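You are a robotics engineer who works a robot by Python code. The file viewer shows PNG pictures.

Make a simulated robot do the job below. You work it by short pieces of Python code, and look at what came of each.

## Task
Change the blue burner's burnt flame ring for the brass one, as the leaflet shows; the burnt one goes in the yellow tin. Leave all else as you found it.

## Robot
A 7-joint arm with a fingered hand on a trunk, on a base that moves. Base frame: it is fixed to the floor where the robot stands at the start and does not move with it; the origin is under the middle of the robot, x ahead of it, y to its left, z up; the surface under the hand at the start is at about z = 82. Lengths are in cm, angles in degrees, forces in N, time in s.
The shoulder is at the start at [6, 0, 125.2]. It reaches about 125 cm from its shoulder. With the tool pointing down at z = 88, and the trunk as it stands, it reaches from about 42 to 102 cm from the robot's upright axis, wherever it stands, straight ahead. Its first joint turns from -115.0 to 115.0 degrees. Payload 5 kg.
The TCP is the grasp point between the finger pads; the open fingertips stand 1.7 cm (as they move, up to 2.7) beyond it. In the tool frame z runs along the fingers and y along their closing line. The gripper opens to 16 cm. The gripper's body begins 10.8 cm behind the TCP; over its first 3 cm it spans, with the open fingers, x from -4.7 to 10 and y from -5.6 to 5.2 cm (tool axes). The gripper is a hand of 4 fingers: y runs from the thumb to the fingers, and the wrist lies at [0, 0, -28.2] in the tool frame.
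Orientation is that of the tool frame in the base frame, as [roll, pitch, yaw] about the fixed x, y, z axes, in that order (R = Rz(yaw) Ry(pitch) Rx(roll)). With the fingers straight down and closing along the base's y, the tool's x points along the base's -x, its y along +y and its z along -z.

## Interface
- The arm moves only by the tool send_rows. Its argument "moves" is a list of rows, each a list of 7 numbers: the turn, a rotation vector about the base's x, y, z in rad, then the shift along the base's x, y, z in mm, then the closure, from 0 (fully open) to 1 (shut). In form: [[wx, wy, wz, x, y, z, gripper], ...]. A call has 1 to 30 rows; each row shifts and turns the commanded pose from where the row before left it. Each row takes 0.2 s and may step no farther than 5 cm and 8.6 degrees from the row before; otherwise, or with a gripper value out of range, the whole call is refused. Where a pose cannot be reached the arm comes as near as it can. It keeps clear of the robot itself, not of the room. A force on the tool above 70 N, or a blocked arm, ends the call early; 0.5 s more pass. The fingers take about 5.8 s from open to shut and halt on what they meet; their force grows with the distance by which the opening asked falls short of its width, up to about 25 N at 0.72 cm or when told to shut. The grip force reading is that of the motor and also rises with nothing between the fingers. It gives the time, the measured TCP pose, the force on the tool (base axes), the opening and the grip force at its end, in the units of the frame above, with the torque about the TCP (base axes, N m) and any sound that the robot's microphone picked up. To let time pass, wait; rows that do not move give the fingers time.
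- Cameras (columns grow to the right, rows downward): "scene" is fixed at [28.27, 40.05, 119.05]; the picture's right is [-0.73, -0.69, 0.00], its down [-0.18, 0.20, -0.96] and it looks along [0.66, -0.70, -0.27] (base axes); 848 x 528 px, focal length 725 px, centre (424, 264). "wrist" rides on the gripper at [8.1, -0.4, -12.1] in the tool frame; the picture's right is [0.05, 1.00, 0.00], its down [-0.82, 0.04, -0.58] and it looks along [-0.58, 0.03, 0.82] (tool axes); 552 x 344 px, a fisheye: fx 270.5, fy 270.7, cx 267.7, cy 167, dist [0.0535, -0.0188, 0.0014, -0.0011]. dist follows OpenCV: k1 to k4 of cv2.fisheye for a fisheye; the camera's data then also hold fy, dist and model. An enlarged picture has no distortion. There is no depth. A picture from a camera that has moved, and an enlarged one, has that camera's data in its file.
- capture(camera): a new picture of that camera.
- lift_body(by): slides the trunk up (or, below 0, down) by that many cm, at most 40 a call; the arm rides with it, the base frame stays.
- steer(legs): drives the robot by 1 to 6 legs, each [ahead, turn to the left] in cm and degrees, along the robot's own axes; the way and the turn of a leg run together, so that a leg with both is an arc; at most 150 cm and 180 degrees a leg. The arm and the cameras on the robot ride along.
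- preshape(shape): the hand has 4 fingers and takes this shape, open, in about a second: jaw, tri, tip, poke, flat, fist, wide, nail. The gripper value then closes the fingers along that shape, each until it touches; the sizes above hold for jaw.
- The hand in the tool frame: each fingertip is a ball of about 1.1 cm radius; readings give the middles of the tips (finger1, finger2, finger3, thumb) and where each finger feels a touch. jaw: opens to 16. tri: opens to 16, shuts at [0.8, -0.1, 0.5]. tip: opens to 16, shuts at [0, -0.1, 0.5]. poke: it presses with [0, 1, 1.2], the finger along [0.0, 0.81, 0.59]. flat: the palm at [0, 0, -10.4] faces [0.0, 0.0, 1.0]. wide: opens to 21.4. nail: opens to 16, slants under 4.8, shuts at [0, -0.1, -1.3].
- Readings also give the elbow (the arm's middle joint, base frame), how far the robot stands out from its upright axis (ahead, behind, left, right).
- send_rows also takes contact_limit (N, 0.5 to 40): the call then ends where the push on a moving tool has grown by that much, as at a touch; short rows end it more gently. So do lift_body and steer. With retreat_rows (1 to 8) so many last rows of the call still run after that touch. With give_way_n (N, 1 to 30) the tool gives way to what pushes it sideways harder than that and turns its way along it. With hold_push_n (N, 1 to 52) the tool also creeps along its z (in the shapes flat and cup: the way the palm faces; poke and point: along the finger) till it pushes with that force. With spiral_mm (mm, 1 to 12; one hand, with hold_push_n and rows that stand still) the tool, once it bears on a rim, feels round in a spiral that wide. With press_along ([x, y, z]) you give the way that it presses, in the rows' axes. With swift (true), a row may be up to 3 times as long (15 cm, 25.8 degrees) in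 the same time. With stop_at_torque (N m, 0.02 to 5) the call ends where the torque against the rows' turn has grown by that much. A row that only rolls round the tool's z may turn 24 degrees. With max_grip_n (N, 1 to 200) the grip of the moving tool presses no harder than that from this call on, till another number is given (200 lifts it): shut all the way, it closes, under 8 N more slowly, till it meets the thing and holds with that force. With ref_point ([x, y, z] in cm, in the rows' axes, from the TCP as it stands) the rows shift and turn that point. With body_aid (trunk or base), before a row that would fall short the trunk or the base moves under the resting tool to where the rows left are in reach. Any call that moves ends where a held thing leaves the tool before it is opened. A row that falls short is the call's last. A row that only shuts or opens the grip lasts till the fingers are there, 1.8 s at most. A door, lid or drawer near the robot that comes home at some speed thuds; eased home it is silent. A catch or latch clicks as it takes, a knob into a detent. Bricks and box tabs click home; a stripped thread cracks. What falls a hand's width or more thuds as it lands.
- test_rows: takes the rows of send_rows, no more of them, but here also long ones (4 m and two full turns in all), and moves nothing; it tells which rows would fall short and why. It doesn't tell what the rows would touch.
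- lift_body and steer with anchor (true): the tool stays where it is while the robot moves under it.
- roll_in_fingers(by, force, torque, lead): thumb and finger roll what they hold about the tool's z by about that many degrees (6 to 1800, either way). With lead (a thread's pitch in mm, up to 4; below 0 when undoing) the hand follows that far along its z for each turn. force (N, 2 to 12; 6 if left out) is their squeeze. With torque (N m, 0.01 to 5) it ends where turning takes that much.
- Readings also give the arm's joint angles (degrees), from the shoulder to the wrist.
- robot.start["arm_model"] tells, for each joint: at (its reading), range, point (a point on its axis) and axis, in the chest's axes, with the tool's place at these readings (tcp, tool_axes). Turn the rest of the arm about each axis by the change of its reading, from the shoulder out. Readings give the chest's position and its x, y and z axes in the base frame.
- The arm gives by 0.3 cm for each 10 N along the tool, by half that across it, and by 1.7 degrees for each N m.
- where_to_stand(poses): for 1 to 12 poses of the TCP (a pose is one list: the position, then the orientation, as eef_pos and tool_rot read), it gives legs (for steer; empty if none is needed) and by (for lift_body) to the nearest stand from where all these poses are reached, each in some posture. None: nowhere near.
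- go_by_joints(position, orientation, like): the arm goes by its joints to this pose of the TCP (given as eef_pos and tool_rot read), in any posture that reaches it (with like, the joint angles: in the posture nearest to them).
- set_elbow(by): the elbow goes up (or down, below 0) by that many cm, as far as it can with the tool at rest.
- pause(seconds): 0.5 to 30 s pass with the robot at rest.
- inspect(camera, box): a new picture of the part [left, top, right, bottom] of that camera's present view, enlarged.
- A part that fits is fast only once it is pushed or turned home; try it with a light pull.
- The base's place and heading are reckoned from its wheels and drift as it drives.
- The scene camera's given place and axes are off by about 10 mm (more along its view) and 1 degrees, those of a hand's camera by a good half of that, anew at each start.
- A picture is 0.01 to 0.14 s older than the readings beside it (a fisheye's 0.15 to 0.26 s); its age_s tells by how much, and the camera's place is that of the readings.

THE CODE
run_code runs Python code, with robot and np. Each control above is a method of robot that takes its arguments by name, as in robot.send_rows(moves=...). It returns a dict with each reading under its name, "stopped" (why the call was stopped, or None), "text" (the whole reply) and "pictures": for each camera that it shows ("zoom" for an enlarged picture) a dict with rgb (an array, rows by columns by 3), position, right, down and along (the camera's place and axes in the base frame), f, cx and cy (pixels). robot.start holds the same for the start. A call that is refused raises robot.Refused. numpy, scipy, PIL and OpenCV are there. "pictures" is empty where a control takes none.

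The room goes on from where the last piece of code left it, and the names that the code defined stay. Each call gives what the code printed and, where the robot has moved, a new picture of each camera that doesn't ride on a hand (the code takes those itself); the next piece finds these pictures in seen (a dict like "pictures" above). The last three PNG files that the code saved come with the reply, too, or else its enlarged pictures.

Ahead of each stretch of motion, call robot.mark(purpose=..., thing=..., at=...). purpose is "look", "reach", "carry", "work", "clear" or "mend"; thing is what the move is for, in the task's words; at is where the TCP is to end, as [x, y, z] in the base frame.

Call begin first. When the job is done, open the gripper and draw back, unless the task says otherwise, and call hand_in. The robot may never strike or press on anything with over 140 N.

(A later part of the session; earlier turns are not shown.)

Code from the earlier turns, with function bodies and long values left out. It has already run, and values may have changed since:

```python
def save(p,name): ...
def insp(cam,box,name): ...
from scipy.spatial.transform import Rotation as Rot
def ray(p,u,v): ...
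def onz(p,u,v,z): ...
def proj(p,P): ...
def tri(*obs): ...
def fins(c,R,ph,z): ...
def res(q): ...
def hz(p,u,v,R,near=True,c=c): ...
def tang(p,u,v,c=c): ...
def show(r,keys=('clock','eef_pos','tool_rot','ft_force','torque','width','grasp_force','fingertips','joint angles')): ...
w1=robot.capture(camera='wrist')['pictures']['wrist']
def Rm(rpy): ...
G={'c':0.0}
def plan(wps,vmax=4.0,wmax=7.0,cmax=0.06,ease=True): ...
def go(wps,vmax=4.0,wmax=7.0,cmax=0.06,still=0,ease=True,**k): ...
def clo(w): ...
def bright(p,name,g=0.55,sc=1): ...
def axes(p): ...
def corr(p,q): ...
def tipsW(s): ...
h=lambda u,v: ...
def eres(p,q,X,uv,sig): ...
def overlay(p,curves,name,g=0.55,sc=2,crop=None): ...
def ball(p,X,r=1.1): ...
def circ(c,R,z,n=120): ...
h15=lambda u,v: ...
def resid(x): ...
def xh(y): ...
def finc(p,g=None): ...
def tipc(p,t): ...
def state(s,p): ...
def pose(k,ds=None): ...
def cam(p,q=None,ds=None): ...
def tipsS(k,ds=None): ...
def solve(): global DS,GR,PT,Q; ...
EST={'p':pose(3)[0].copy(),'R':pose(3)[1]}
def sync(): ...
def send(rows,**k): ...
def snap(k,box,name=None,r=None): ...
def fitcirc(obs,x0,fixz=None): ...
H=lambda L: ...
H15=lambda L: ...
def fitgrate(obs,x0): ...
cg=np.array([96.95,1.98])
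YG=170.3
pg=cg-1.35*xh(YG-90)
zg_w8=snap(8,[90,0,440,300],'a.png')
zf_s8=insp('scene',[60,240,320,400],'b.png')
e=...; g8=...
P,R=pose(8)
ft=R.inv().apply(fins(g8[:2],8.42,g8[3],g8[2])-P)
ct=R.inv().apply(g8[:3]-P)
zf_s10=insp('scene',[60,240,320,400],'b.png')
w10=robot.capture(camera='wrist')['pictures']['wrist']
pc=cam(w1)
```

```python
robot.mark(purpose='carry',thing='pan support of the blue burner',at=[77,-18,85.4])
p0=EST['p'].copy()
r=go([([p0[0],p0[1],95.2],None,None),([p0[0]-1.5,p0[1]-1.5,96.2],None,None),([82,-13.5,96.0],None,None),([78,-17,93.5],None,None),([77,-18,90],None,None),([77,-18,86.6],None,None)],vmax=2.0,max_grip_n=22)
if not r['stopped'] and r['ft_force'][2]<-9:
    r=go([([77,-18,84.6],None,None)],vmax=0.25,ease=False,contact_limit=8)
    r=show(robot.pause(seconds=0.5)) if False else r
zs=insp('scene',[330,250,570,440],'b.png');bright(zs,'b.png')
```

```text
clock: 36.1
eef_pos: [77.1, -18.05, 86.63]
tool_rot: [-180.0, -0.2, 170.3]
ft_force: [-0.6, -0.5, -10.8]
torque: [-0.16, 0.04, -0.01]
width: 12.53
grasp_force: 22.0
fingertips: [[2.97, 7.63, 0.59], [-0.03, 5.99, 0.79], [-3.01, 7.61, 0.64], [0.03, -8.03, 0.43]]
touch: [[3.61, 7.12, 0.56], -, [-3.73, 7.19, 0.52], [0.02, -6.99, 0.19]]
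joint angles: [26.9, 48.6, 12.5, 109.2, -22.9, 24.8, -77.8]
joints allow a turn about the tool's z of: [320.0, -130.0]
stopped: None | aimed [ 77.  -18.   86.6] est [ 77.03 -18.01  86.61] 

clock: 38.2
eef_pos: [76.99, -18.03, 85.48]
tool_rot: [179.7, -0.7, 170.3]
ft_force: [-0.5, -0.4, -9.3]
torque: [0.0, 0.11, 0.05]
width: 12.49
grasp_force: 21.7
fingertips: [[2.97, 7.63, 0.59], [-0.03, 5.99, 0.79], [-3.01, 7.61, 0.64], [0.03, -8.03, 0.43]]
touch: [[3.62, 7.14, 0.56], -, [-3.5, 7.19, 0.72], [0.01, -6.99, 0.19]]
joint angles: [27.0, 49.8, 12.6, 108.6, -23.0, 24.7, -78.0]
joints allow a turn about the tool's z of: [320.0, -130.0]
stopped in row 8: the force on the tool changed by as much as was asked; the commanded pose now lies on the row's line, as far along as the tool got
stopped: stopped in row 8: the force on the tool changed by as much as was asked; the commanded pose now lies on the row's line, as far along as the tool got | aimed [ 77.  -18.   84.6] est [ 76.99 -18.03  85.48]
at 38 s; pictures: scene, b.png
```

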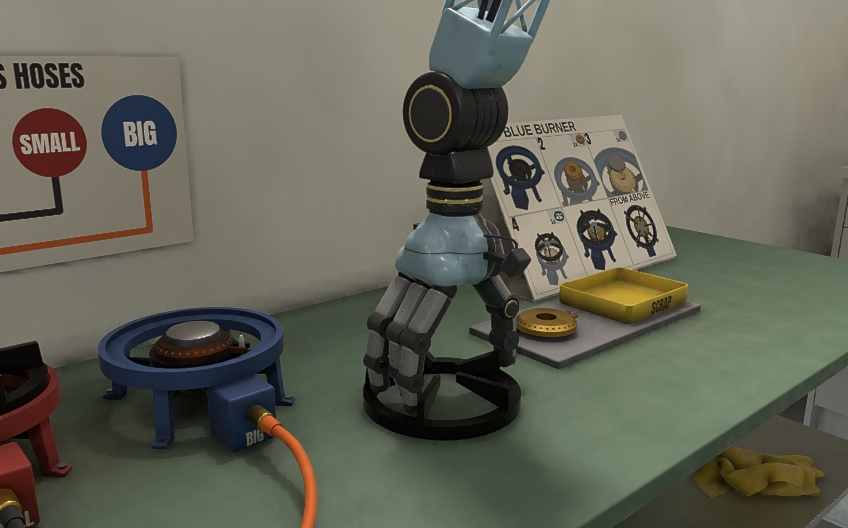

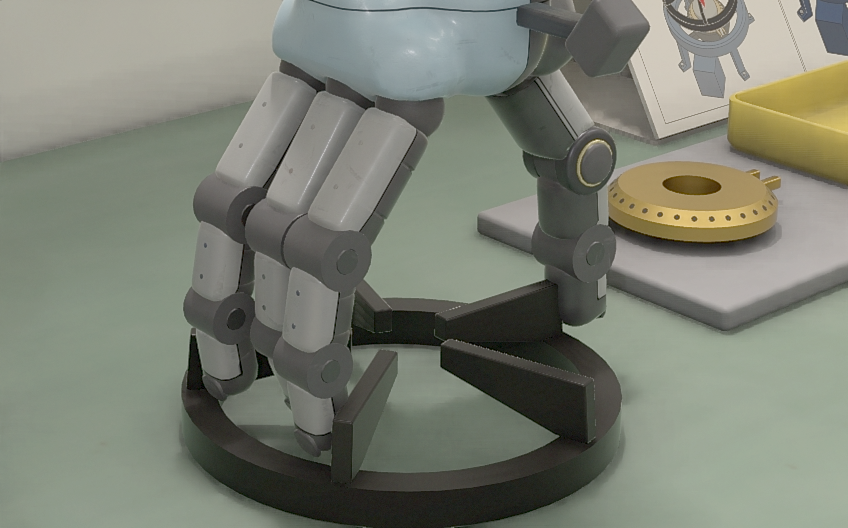

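```python
zcap_s=insp('scene',[130,300,270,388],'c.png');bright(zcap_s,'c.png',sc=1.5)
def cw(w): return 1-w/21.4
r=send([[0,0,0,0,0,-1.3,0.45],[0,0,0,0,0,-1.2,0.45]])
SET_G=dict(p=EST['p'].copy(),R=EST['R'])
robot.mark(purpose='clear',thing='pan support of the blue burner',at=[77,-18,90])
r=send([[0,0,0,0,0,0,0.27]])
if r['width']>15 and r['grasp_force']<1:
    robot.mark(purpose='reach',thing='burner cap',at=[97.0,1.9,94.5])
    RC=(Rot.from_rotvec([np.radians(2.5),0,0])*Rm([180,0,178])).as_euler('xyz',degrees=True).tolist()
    r=go([([77,-18,89.5],None,None),([79,-16,93.5],171,cw(14)),([86,-9,96],174,cw(11)),([94.5,-0.5,96],RC,cw(8)),([97.0,1.9,94.3],RC,cw(7))],vmax=2.5,cmax=0.04,still=1)
    zc11=snap(11,[160,30,380,240],'a.png')
    zf_s11=insp('scene',[110,260,290,372],'b.png');bright(zf_s11,'b.png',sc=1.5)
```

```text
clock: 38.8
eef_pos: [77.0, -18.12, 85.44]
tool_rot: [179.6, -0.4, 170.2]
ft_force: [-0.4, 0.0, -3.7]
torque: [0.0, 0.25, -0.02]
width: 12.49
grasp_force: 21.9
fingertips: [[2.97, 7.63, 0.59], [-0.03, 5.99, 0.79], [-3.01, 7.61, 0.64], [0.03, -8.03, 0.43]]
touch: [[3.61, 7.06, 0.56], -, [-3.55, 7.2, 0.61], [0.05, -7.03, 0.2]]
joint angles: [27.2, 49.8, 12.6, 108.8, -23.0, 24.2, -78.0]
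joints allow a turn about the tool's z of: [320.0, -130.0]
stopped: None | aimed [ 76.99 -18.03  85.23] est [ 76.99 -18.06  85.29] 

clock: 41.4
eef_pos: [76.97, -18.08, 85.41]
tool_rot: [179.7, -0.2, 170.3]
ft_force: [-0.2, -0.2, 0.2]
mean force: [0.29, -0.46, -1.13]
torque: [0.01, 0.0, 0.02]
width: 15.6
grasp_force: 0.1
fingertips: [[2.96, 8.76, 0.62], [0.04, 8.88, 0.53], [-3.01, 8.86, 0.62], [-0.02, -9.09, 0.42]]
joint angles: [27.0, 49.7, 12.4, 109.0, -23.1, 23.9, -77.7]
joints allow a turn about the tool's z of: [320.0, -130.0]
stopped: None | aimed [ 76.99 -18.06  85.29] est [ 76.99 -18.06  85.33] 

clock: 45.3
eef_pos: [96.95, 1.95, 94.2]
tool_rot: [177.6, 0.2, 177.8]
ft_force: [0.9, -0.2, 0.2]
torque: [-0.03, -0.02, 0.03]
width: 6.84
grasp_force: 0.1
fingertips: [[2.98, 4.6, 0.65], [0.03, 4.54, 0.66], [-3.0, 4.66, 0.53], [0.0, -4.53, 0.4]]
joint angles: [11.7, 55.4, 20.0, 80.4, -19.4, 47.2, -74.4]
joints allow a turn about the tool's z of: [290.0, -120.0]
stopped: None | aimed [97.   1.9 94.3] est [96.98  1.92 94.27]
at 45 s; pictures: scene, c.png, a.png, b.png
```

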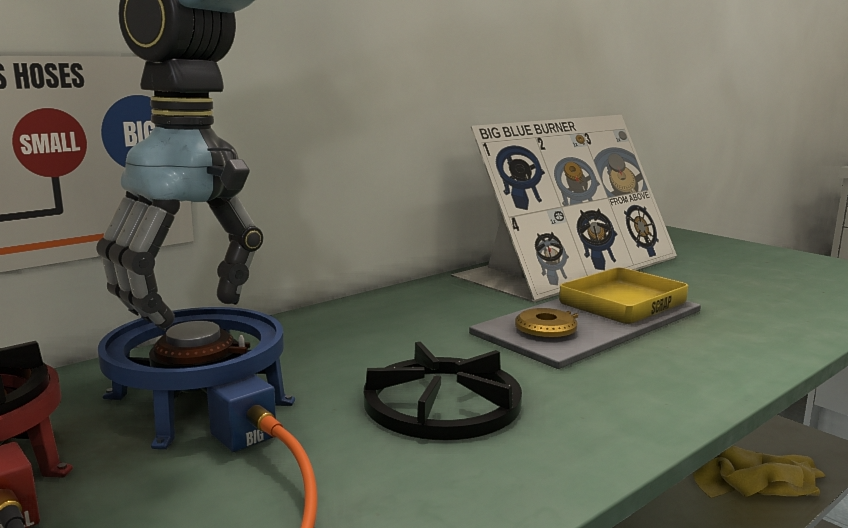

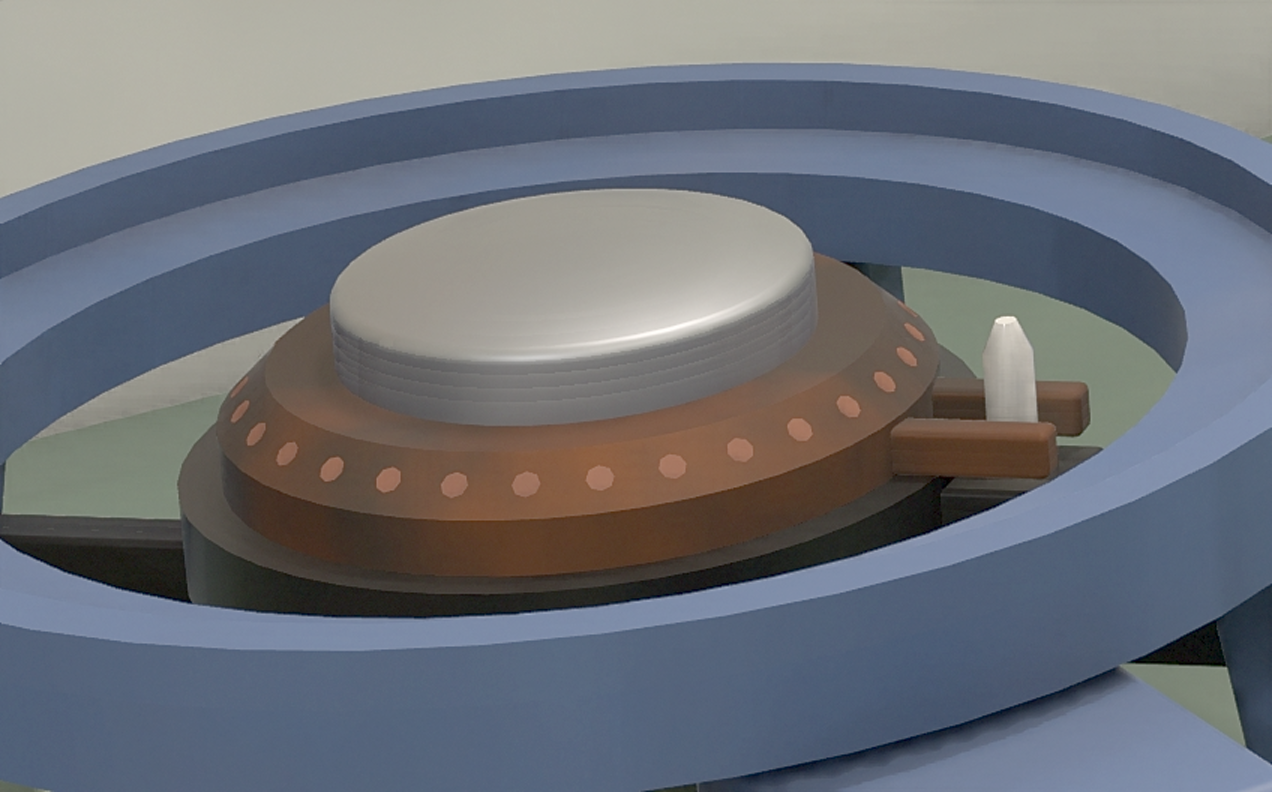

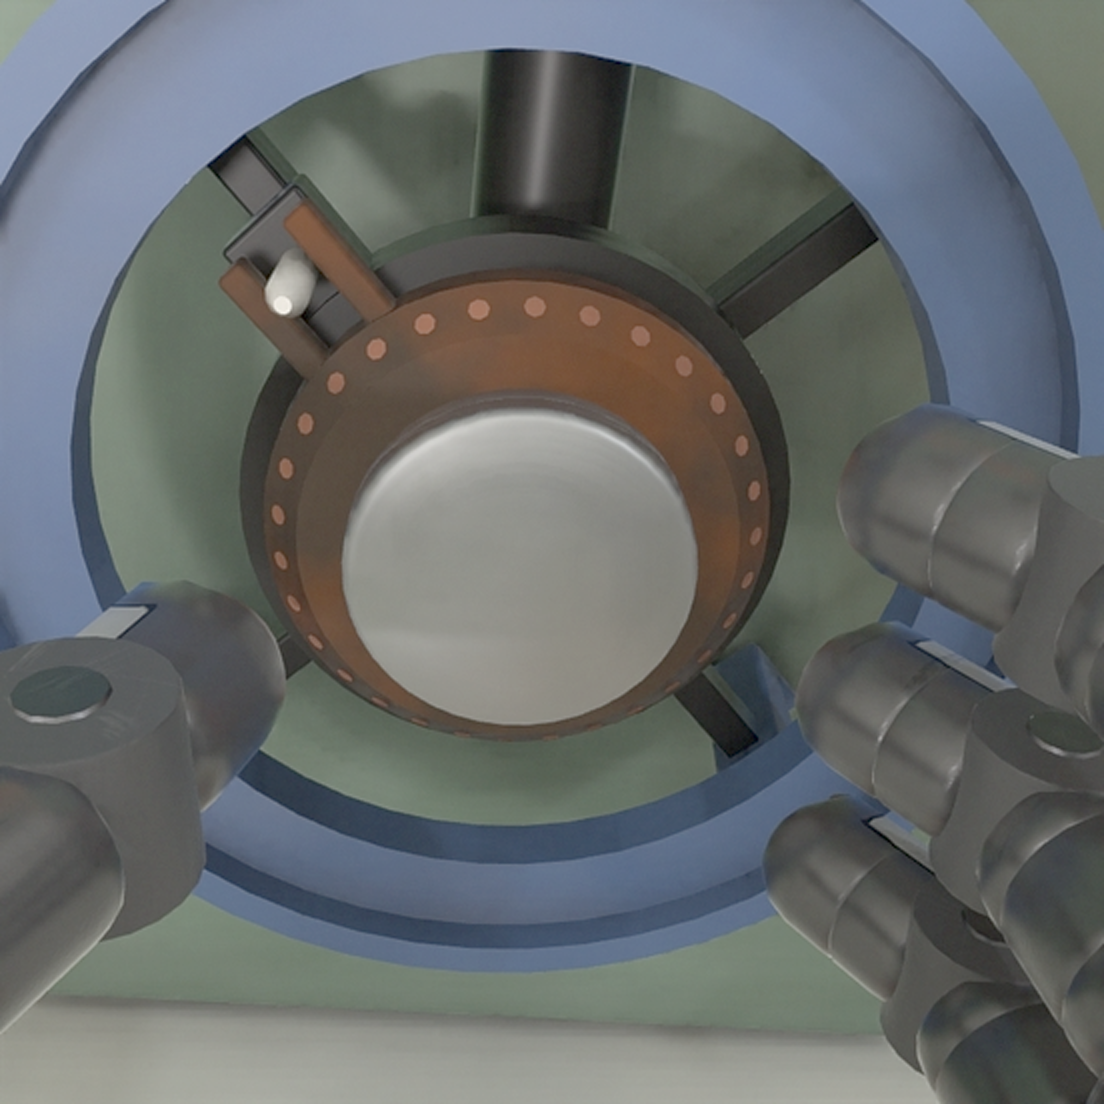

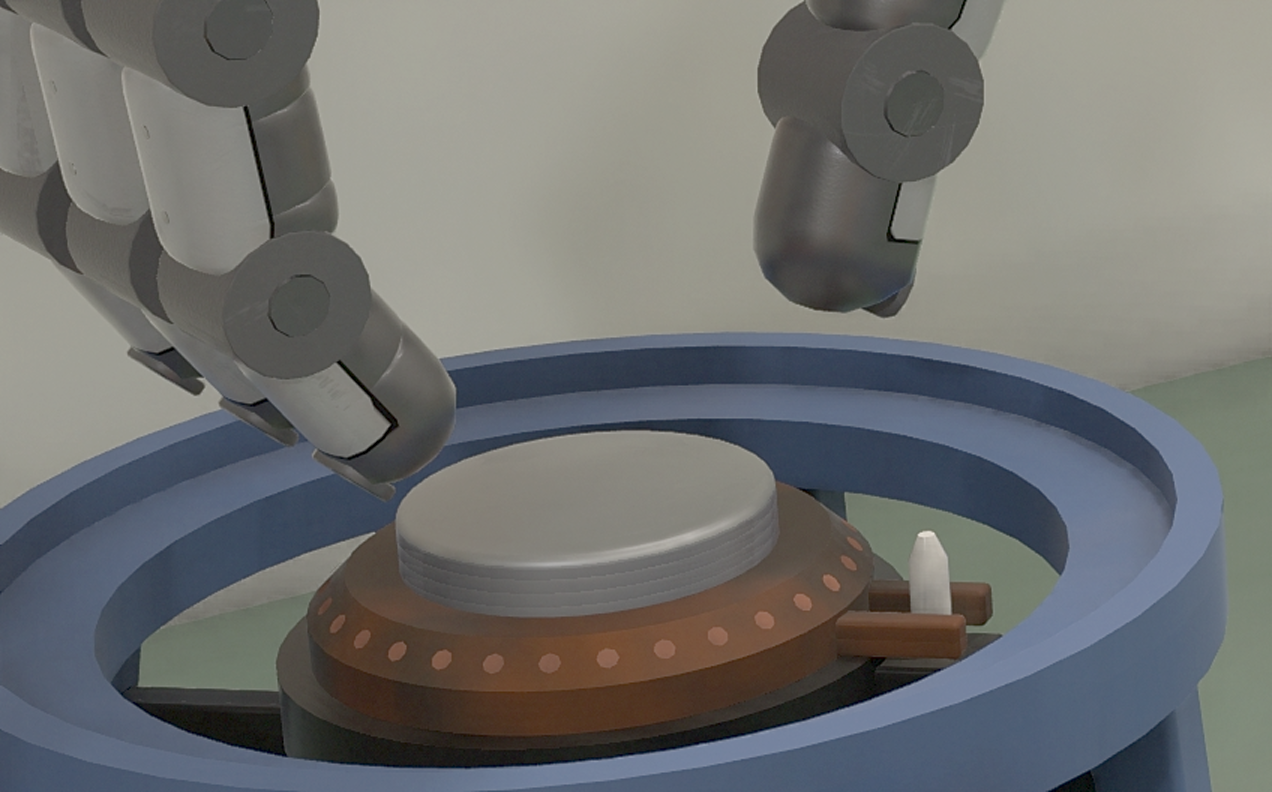

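```python
hs=H15([(240,410),(256,434),(287,453),(331,468),(388,479),(454,484),(526,484),(599,477),(672,466),(739,450),(799,429),(848,406),(884,381),(906,356),(914,332)])
hw=H([(315,640),(294,602),(282,560),(279,514),(286,468),(305,423),(336,382),(376,349),(425,324),(478,309),(534,306),(589,316),(640,336),(684,365),(718,403),(742,445),(755,490),(756,536),(747,579),(730,620)])
x,e=fitcirc([(zcap_s,hs),(zc11,hw)],[97,1.9,89,3.9]);print('holes',x,e)
def angs(p,L,x):
    D=np.array([onz(cam(p),*uv,x[2])[:2]-x[:2] for uv in L]);return np.degrees(np.arctan2(D[:,1],D[:,0]))%360
print(angs(zcap_s,hs,x));print(angs(zc11,hw,x))
c0=x[:2];pc=cam(zcap_s)
for n,a,b in[('cap',(331,320),(816,280)),('ring',(217,430),(939,350)),('body',(179,490),(975,375))]:
    A=tang(pc,*h15(*a),c0);B=tang(pc,*h15(*b),c0);print(n,A,B)
for n,v,R in[('cap top',352,2.6),('cap side top',366,2.75),('cap bottom',425,2.75),('ring top edge',452,3.55),('chamfer bottom',518,4.15),('ring bottom',574,4.15),('body edge',591,4.65)]: print(n,hz(pc,*h15(570,v),R,c=c0))
print('cap wrist',fitcirc([(zc11,H([(342,560),(697,560),(520,725),(400,685),(640,688),(355,505),(685,500)]))],[97,1.9,90.1,2.7],fixz=90.1))
print('ledge',fitcirc([(zc11,H([(520,48),(300,101),(750,111),(72,470),(940,370),(520,864),(300,810),(700,835)]))],[97,1.9,89,7],fixz=88.95))
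print('pin',tri((cam(zcap_s),*h15(1006,320)),(cam(zc11),*h(282,305))))
```

```text
holes [97.07  1.83 89.25  3.96] 0.024
[ 68.67  81.33  93.03 104.65 116.69 128.54 140.48 152.13 164.01 175.73
 187.94 199.99 212.23 224.31 236.18]
[296.03 284.31 272.61 260.5  248.67 236.71 224.62 212.89 200.83 189.
 177.08 165.07 153.   141.03 128.95 116.99 104.98  92.84  80.98  68.79]
cap (array([98.34,  4.35, 90.11]), np.float64(2.82)) (array([95.64, -0.56, 89.97]), np.float64(2.78))
ring (array([98.9 ,  5.62, 88.92]), np.float64(4.21)) (array([94.86, -1.71, 88.93]), np.float64(4.18))
body (array([99.09,  6.07, 88.23]), np.float64(4.7)) (array([94.62, -2.05, 88.57]), np.float64(4.58))
cap top [94.86  3.2  90.31]
cap side top [94.74  3.29 90.19]
cap bottom [94.77  3.33 89.46]
ring top edge [94.08  3.74 89.43]
chamfer bottom [93.58  4.08 88.85]
ring bottom [93.61  4.13 88.16]
body edge [93.18  4.38 88.16]
cap wrist (array([97.22,  1.84, 90.1 ,  2.89]), 0.028)
ledge (array([97.14,  1.87, 88.95,  7.31]), 0.085)
pin (array([92.91, -1.5 , 89.91]), [0.05, 0.05])
at 45 s; pictures: none, as the robot has not moved
```

```python
CB=np.array([97.08,1.84])
robot.mark(purpose='reach',thing='burner cap',at=[97.1,1.87,91.2])
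r=go([([97.1,1.87,92.2],RC,cw(5.9))],vmax=0.8)
r=go([([97.1,1.87,90.7],RC,None)],vmax=0.15,ease=False,contact_limit=3)
zf_s12=insp('scene',[120,280,270,374],'b.png');bright(zf_s12,'b.png',sc=1.5)
zc12=snap(12,[160,60,380,270],'a.png')
```

```text
clock: 46.7
eef_pos: [97.01, 1.86, 92.23]
tool_rot: [177.6, 0.2, 177.7]
ft_force: [-0.6, -0.5, -0.7]
torque: [-0.03, -0.01, -0.04]
width: 5.88
grasp_force: 0.2
fingertips: [[3.02, 4.1, 0.57], [-0.03, 4.14, 0.55], [-2.97, 4.06, 0.59], [-0.01, -4.1, 0.4]]
joint angles: [11.5, 57.1, 19.6, 79.9, -19.8, 46.0, -74.3]
joints allow a turn about the tool's z of: [290.0, -120.0]
stopped: None | aimed [97.1   1.87 92.2 ] est [97.07  1.87 92.21] 

clock: 49.7
eef_pos: [97.23, 1.8, 90.74]
tool_rot: [177.7, 0.3, 178.1]
ft_force: [-0.7, 0.2, 1.5]
torque: [-0.01, -0.02, 0.0]
width: 5.98
grasp_force: 0.1
fingertips: [[2.99, 3.92, 0.62], [0.08, 3.98, 0.57], [-2.99, 3.95, 0.58], [-0.01, -4.29, 0.38]]
touch: [-, [0.02, 3.57, 1.5], -, [-0.09, -3.54, 1.3]]
joint angles: [11.4, 58.2, 19.4, 79.7, -20.1, 45.2, -74.7]
joints allow a turn about the tool's z of: [300.0, -120.0]
stopped in row 11: the force on the tool changed by as much as was asked; the commanded pose now lies on the row's line, as far along as the tool got
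stopped: stopped in row 11: the force on the tool changed by as much as was asked; the commanded pose now lies on the row's line, as far along as the tool got | aimed [97.1   1.87 90.7 ] est [97.23  1.8  90.74]
at 50 s; pictures: scene, b.png, a.png
```

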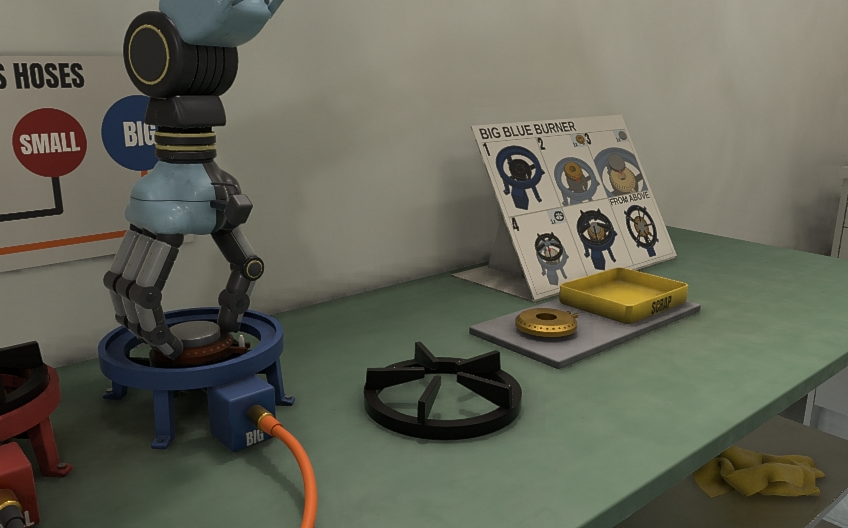

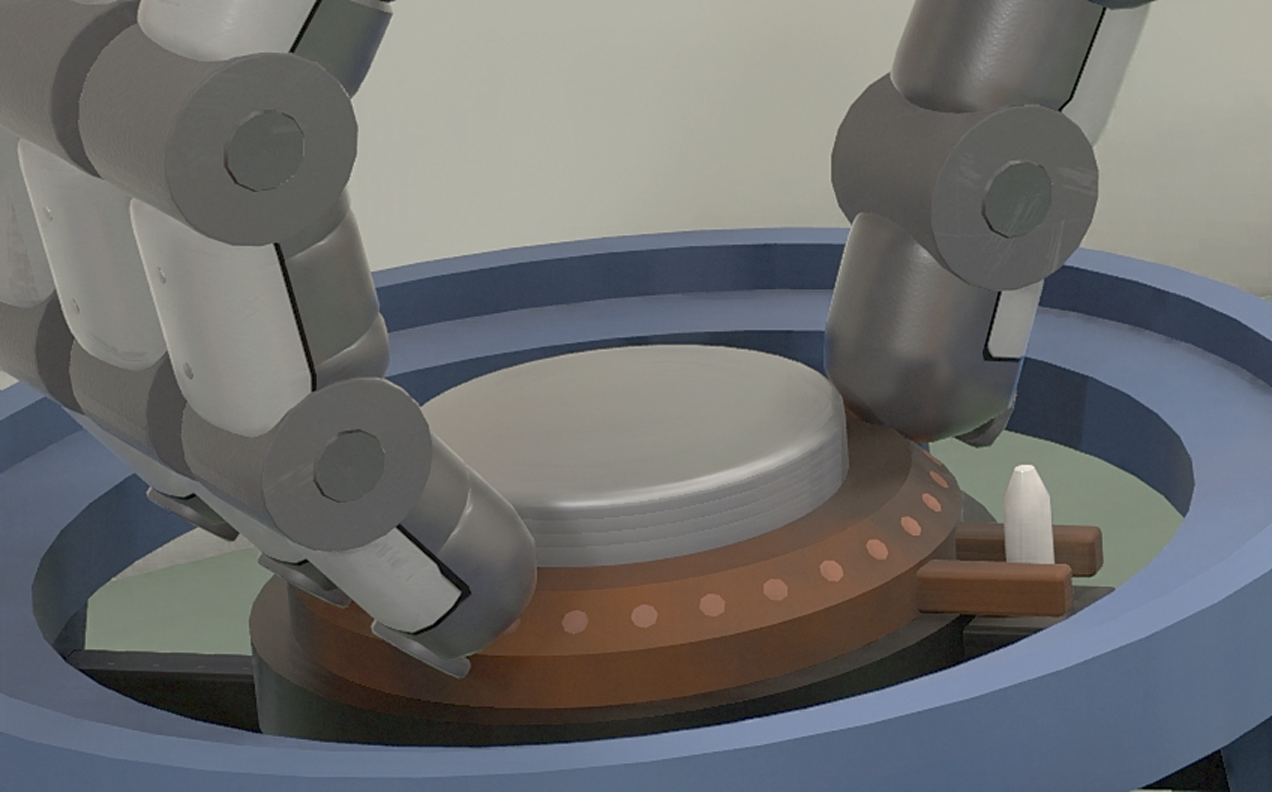

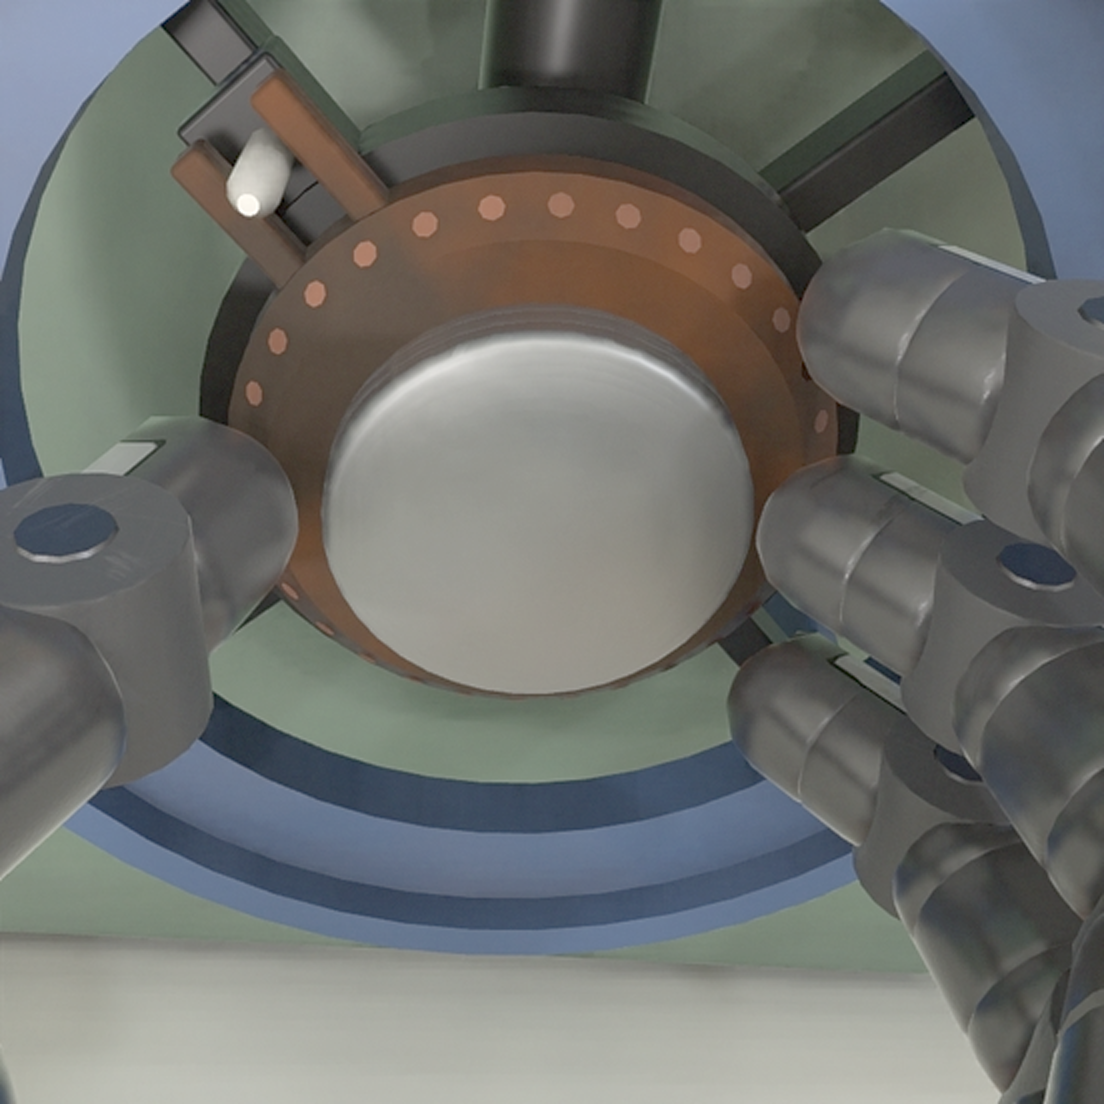

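```python
EST['p']=np.array([97.14,1.85,90.78]);sync()
RC=(Rot.from_rotvec([np.radians(0.7),0,0])*Rm([180,0,178])).as_euler('xyz',degrees=True).tolist()
rows=plan([([97.12,1.9,90.94],RC,None)],ease=False)+[[0,0,0,0,0,0,cw(3.8)]]*3
robot.mark(purpose='reach',thing='burner cap',at=[97.12,1.9,90.94])
r=send(rows,max_grip_n=6)
zf_s13=insp('scene',[120,280,270,374],'b.png');bright(zf_s13,'b.png',sc=1.5)
zc13=snap(13,[160,60,380,270],'a.png')
```

```text
clock: 51.2
eef_pos: [97.17, 1.88, 91.08]
tool_rot: [179.1, -0.4, 178.1]
ft_force: [0.9, 0.5, 2.0]
mean force: [-0.2, 0.87, 2.64]
torque: [0.02, -0.01, -0.04]
width: 5.0
grasp_force: 4.9
fingertips: [[2.94, 3.09, 0.67], [0.0, 3.84, 0.69], [-2.98, 3.22, 0.53], [0.03, -3.98, 0.41]]
touch: [-, [0.38, 3.72, 1.79], -, [0.02, -3.33, 1.17]]
joint angles: [10.3, 58.2, 18.6, 79.0, -20.6, 46.6, -73.8]
joints allow a turn about the tool's z of: [290.0, -120.0]
stopped: None | aimed [97.12  1.9  90.94] est [97.14  1.89 90.98]
at 51 s; pictures: scene, b.png, a.png
```

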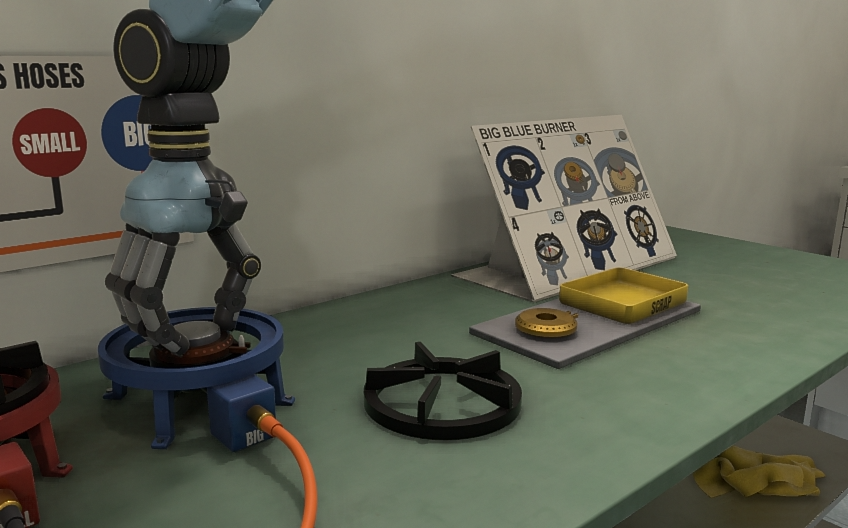

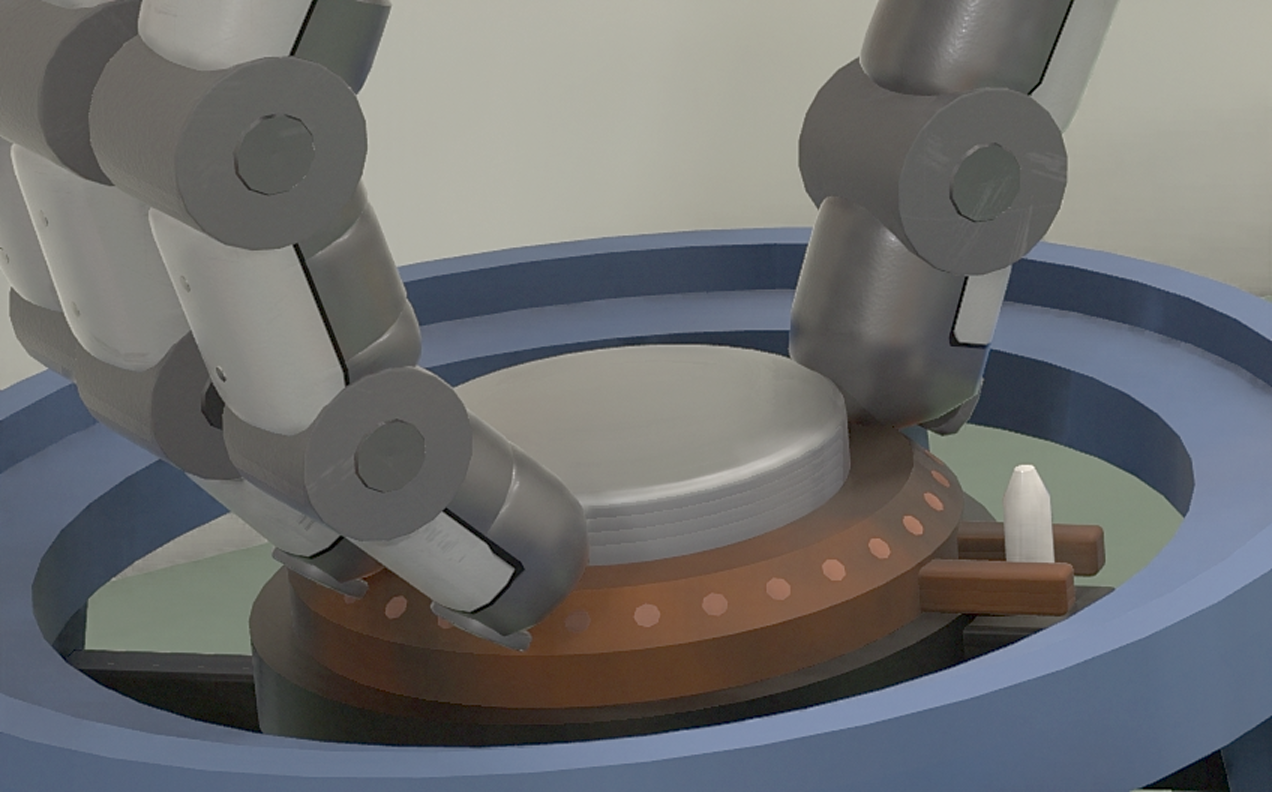

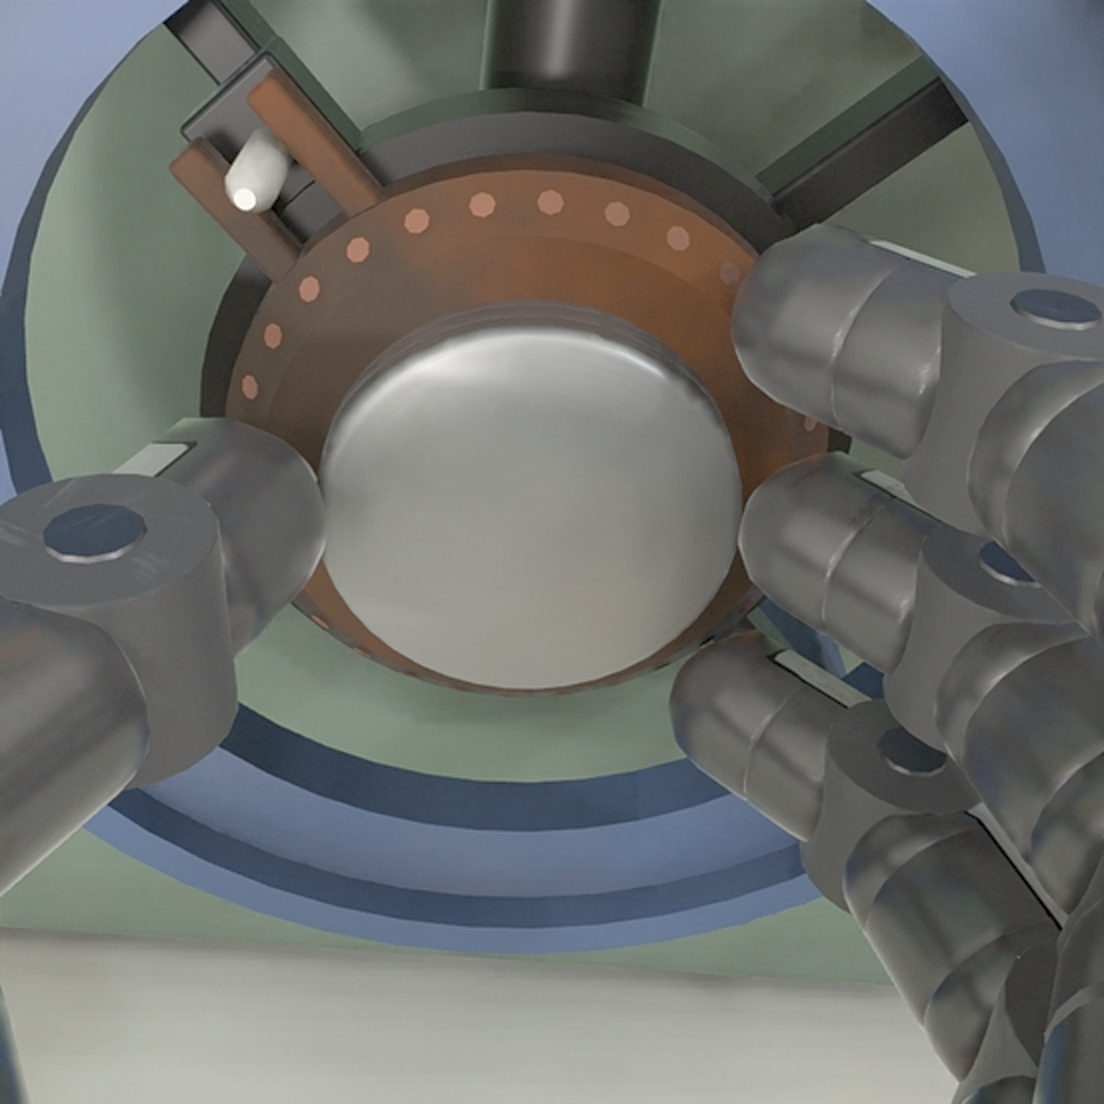

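```python
GRIP_C=dict(p=EST['p'].copy(),R=EST['R'])
robot.mark(purpose='carry',thing='burner cap',at=[95,-18,84.3])
c=G['c']
r=send([[0,0,0,0,0,dz,c] for dz in (0.6,0.6,0.8,1.5,3,4)]+[[0,0,0,0,0,0,c]]*2)
zf_s14=insp('scene',[120,280,270,374],'b.png');bright(zf_s14,'b.png',sc=1.5)
zc14=snap(14,[160,60,380,270],'a.png')
```

```text
clock: 52.4
eef_pos: [97.12, 1.94, 91.43]
tool_rot: [179.1, -0.5, 178.1]
ft_force: [-0.1, 0.4, 0.1]
torque: [0.01, 0.02, 0.01]
width: 4.66
grasp_force: 4.9
fingertips: [[2.99, 3.18, 0.58], [-0.01, 3.52, 0.71], [-3.04, 3.04, 0.52], [-0.01, -3.54, 0.33]]
touch: [-, [-0.08, 2.56, 1.17], -, [0.09, -2.64, 0.99]]
joint angles: [10.3, 57.8, 18.7, 79.2, -20.5, 46.8, -73.8]
joints allow a turn about the tool's z of: [290.0, -120.0]
stopped in row 5: the held thing left the tool; the commanded pose is now the measured one
stopped: stopped in row 5: the held thing left the tool; the commanded pose is now the measured one | aimed [97.14  1.89 92.03] est [97.12  1.94 91.43]
at 52 s; pictures: scene, b.png, a.png
```

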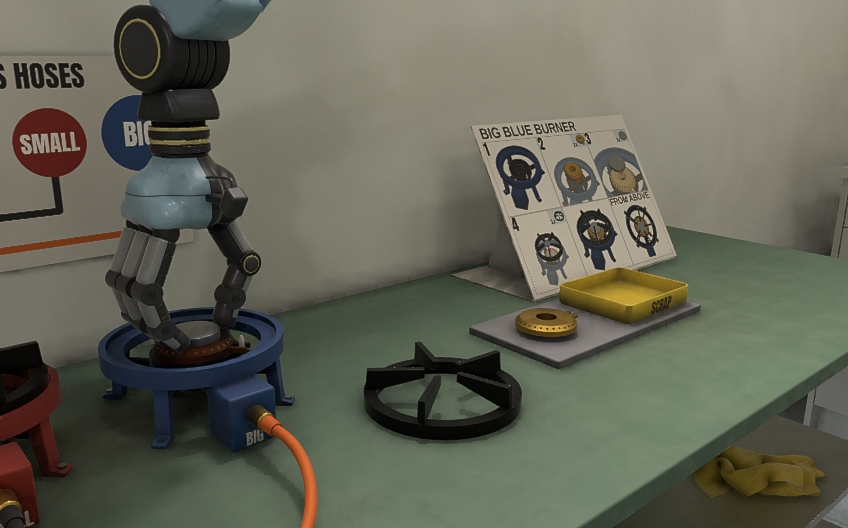

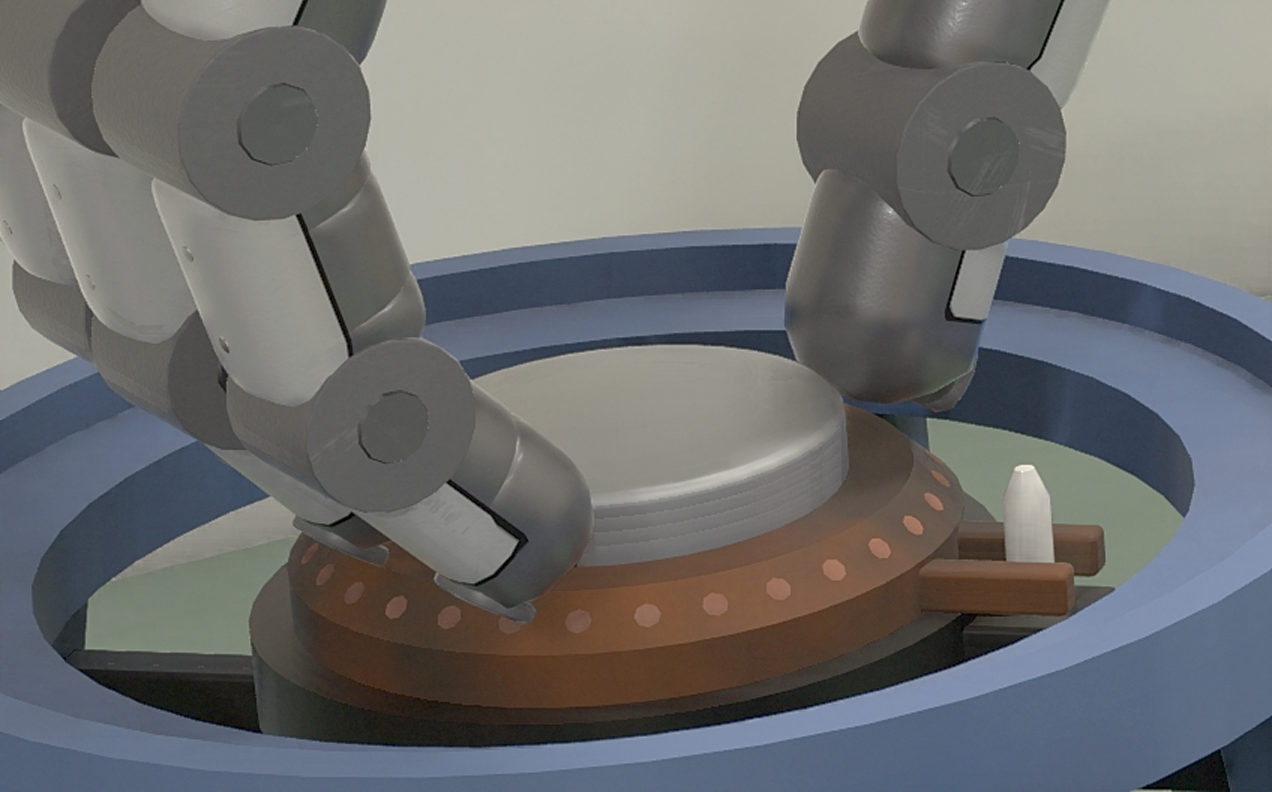

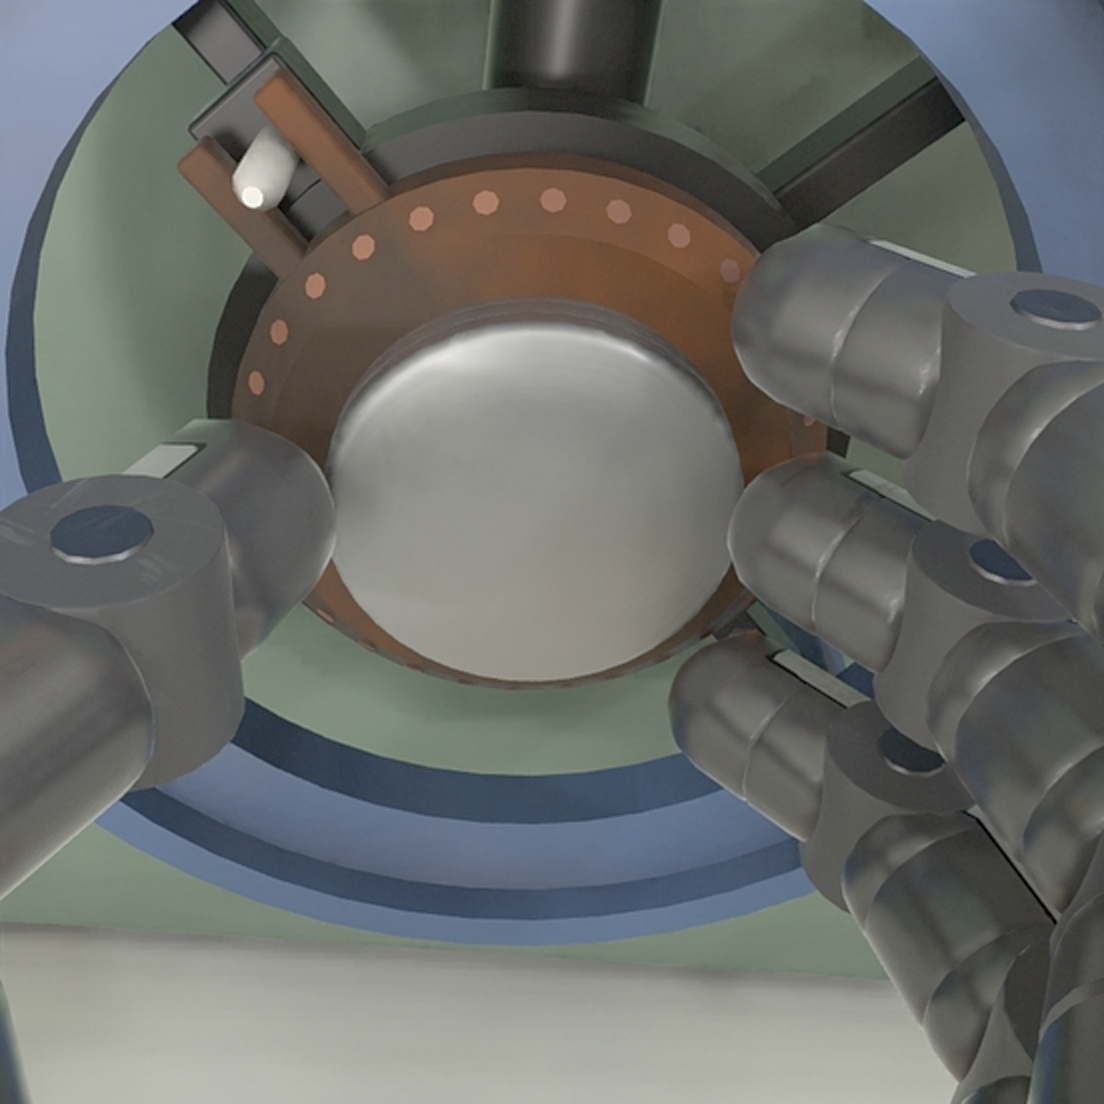

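```python
robot.mark(purpose='mend',thing='burner cap',at=[97.1,1.88,91.17])
RC=(Rot.from_rotvec([np.radians(3.1),0,0])*Rm([180,0,178])).as_euler('xyz',degrees=True).tolist()
G['c']=cw(5.7)
rows=[[0,0,0,0,0,0,cw(5.7)]]+plan([([97.1,1.88,91.17],RC,None)],ease=False,wmax=1.3)
r=send(rows)
zf_s15=insp('scene',[120,280,270,374],'c.png');bright(zf_s15,'c.png',sc=1.5)
r=send([[0,0,0,0,0,0,cw(3.8)]]*3,max_grip_n=7)
zf_s15=insp('scene',[120,280,270,374],'b.png');bright(zf_s15,'b.png',sc=1.5)
```

```text
clock: 54.9
eef_pos: [97.06, 1.79, 91.13]
tool_rot: [176.9, -0.3, 178.2]
ft_force: [-0.8, -0.3, 0.4]
torque: [-0.02, -0.04, 0.03]
width: 5.65
grasp_force: 0.0
fingertips: [[3.01, 3.89, 0.61], [-0.06, 3.9, 0.73], [-3.01, 3.85, 0.56], [-0.05, -4.09, 0.38]]
touch: [-, -, -, [-0.11, -3.44, 1.34]]
joint angles: [12.0, 58.2, 20.1, 79.4, -19.5, 46.0, -75.4]
joints allow a turn about the tool's z of: [300.0, -120.0]
stopped: None | aimed [97.1   1.88 91.17] est [97.09  1.85 91.16] 

clock: 56.5
eef_pos: [97.05, 1.81, 91.16]
tool_rot: [176.9, -0.3, 178.2]
ft_force: [-0.8, -0.5, 2.5]
mean force: [-0.12, 0.14, 1.27]
torque: [-0.03, 0.03, 0.0]
width: 4.79
grasp_force: 4.3
fingertips: [[2.99, 2.97, 0.59], [-0.07, 3.54, 0.72], [-3.0, 3.0, 0.65], [0.03, -3.69, 0.23]]
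touch: [-, [0.35, 3.16, 1.55], -, [0.03, -3.06, 0.98]]
joint angles: [12.0, 58.2, 20.1, 79.4, -19.5, 46.0, -75.4]
joints allow a turn about the tool's z of: [300.0, -120.0]
stopped: None | aimed [97.09  1.85 91.16] est [97.08  1.84 91.16]
at 57 s; pictures: scene, c.png, b.png
```

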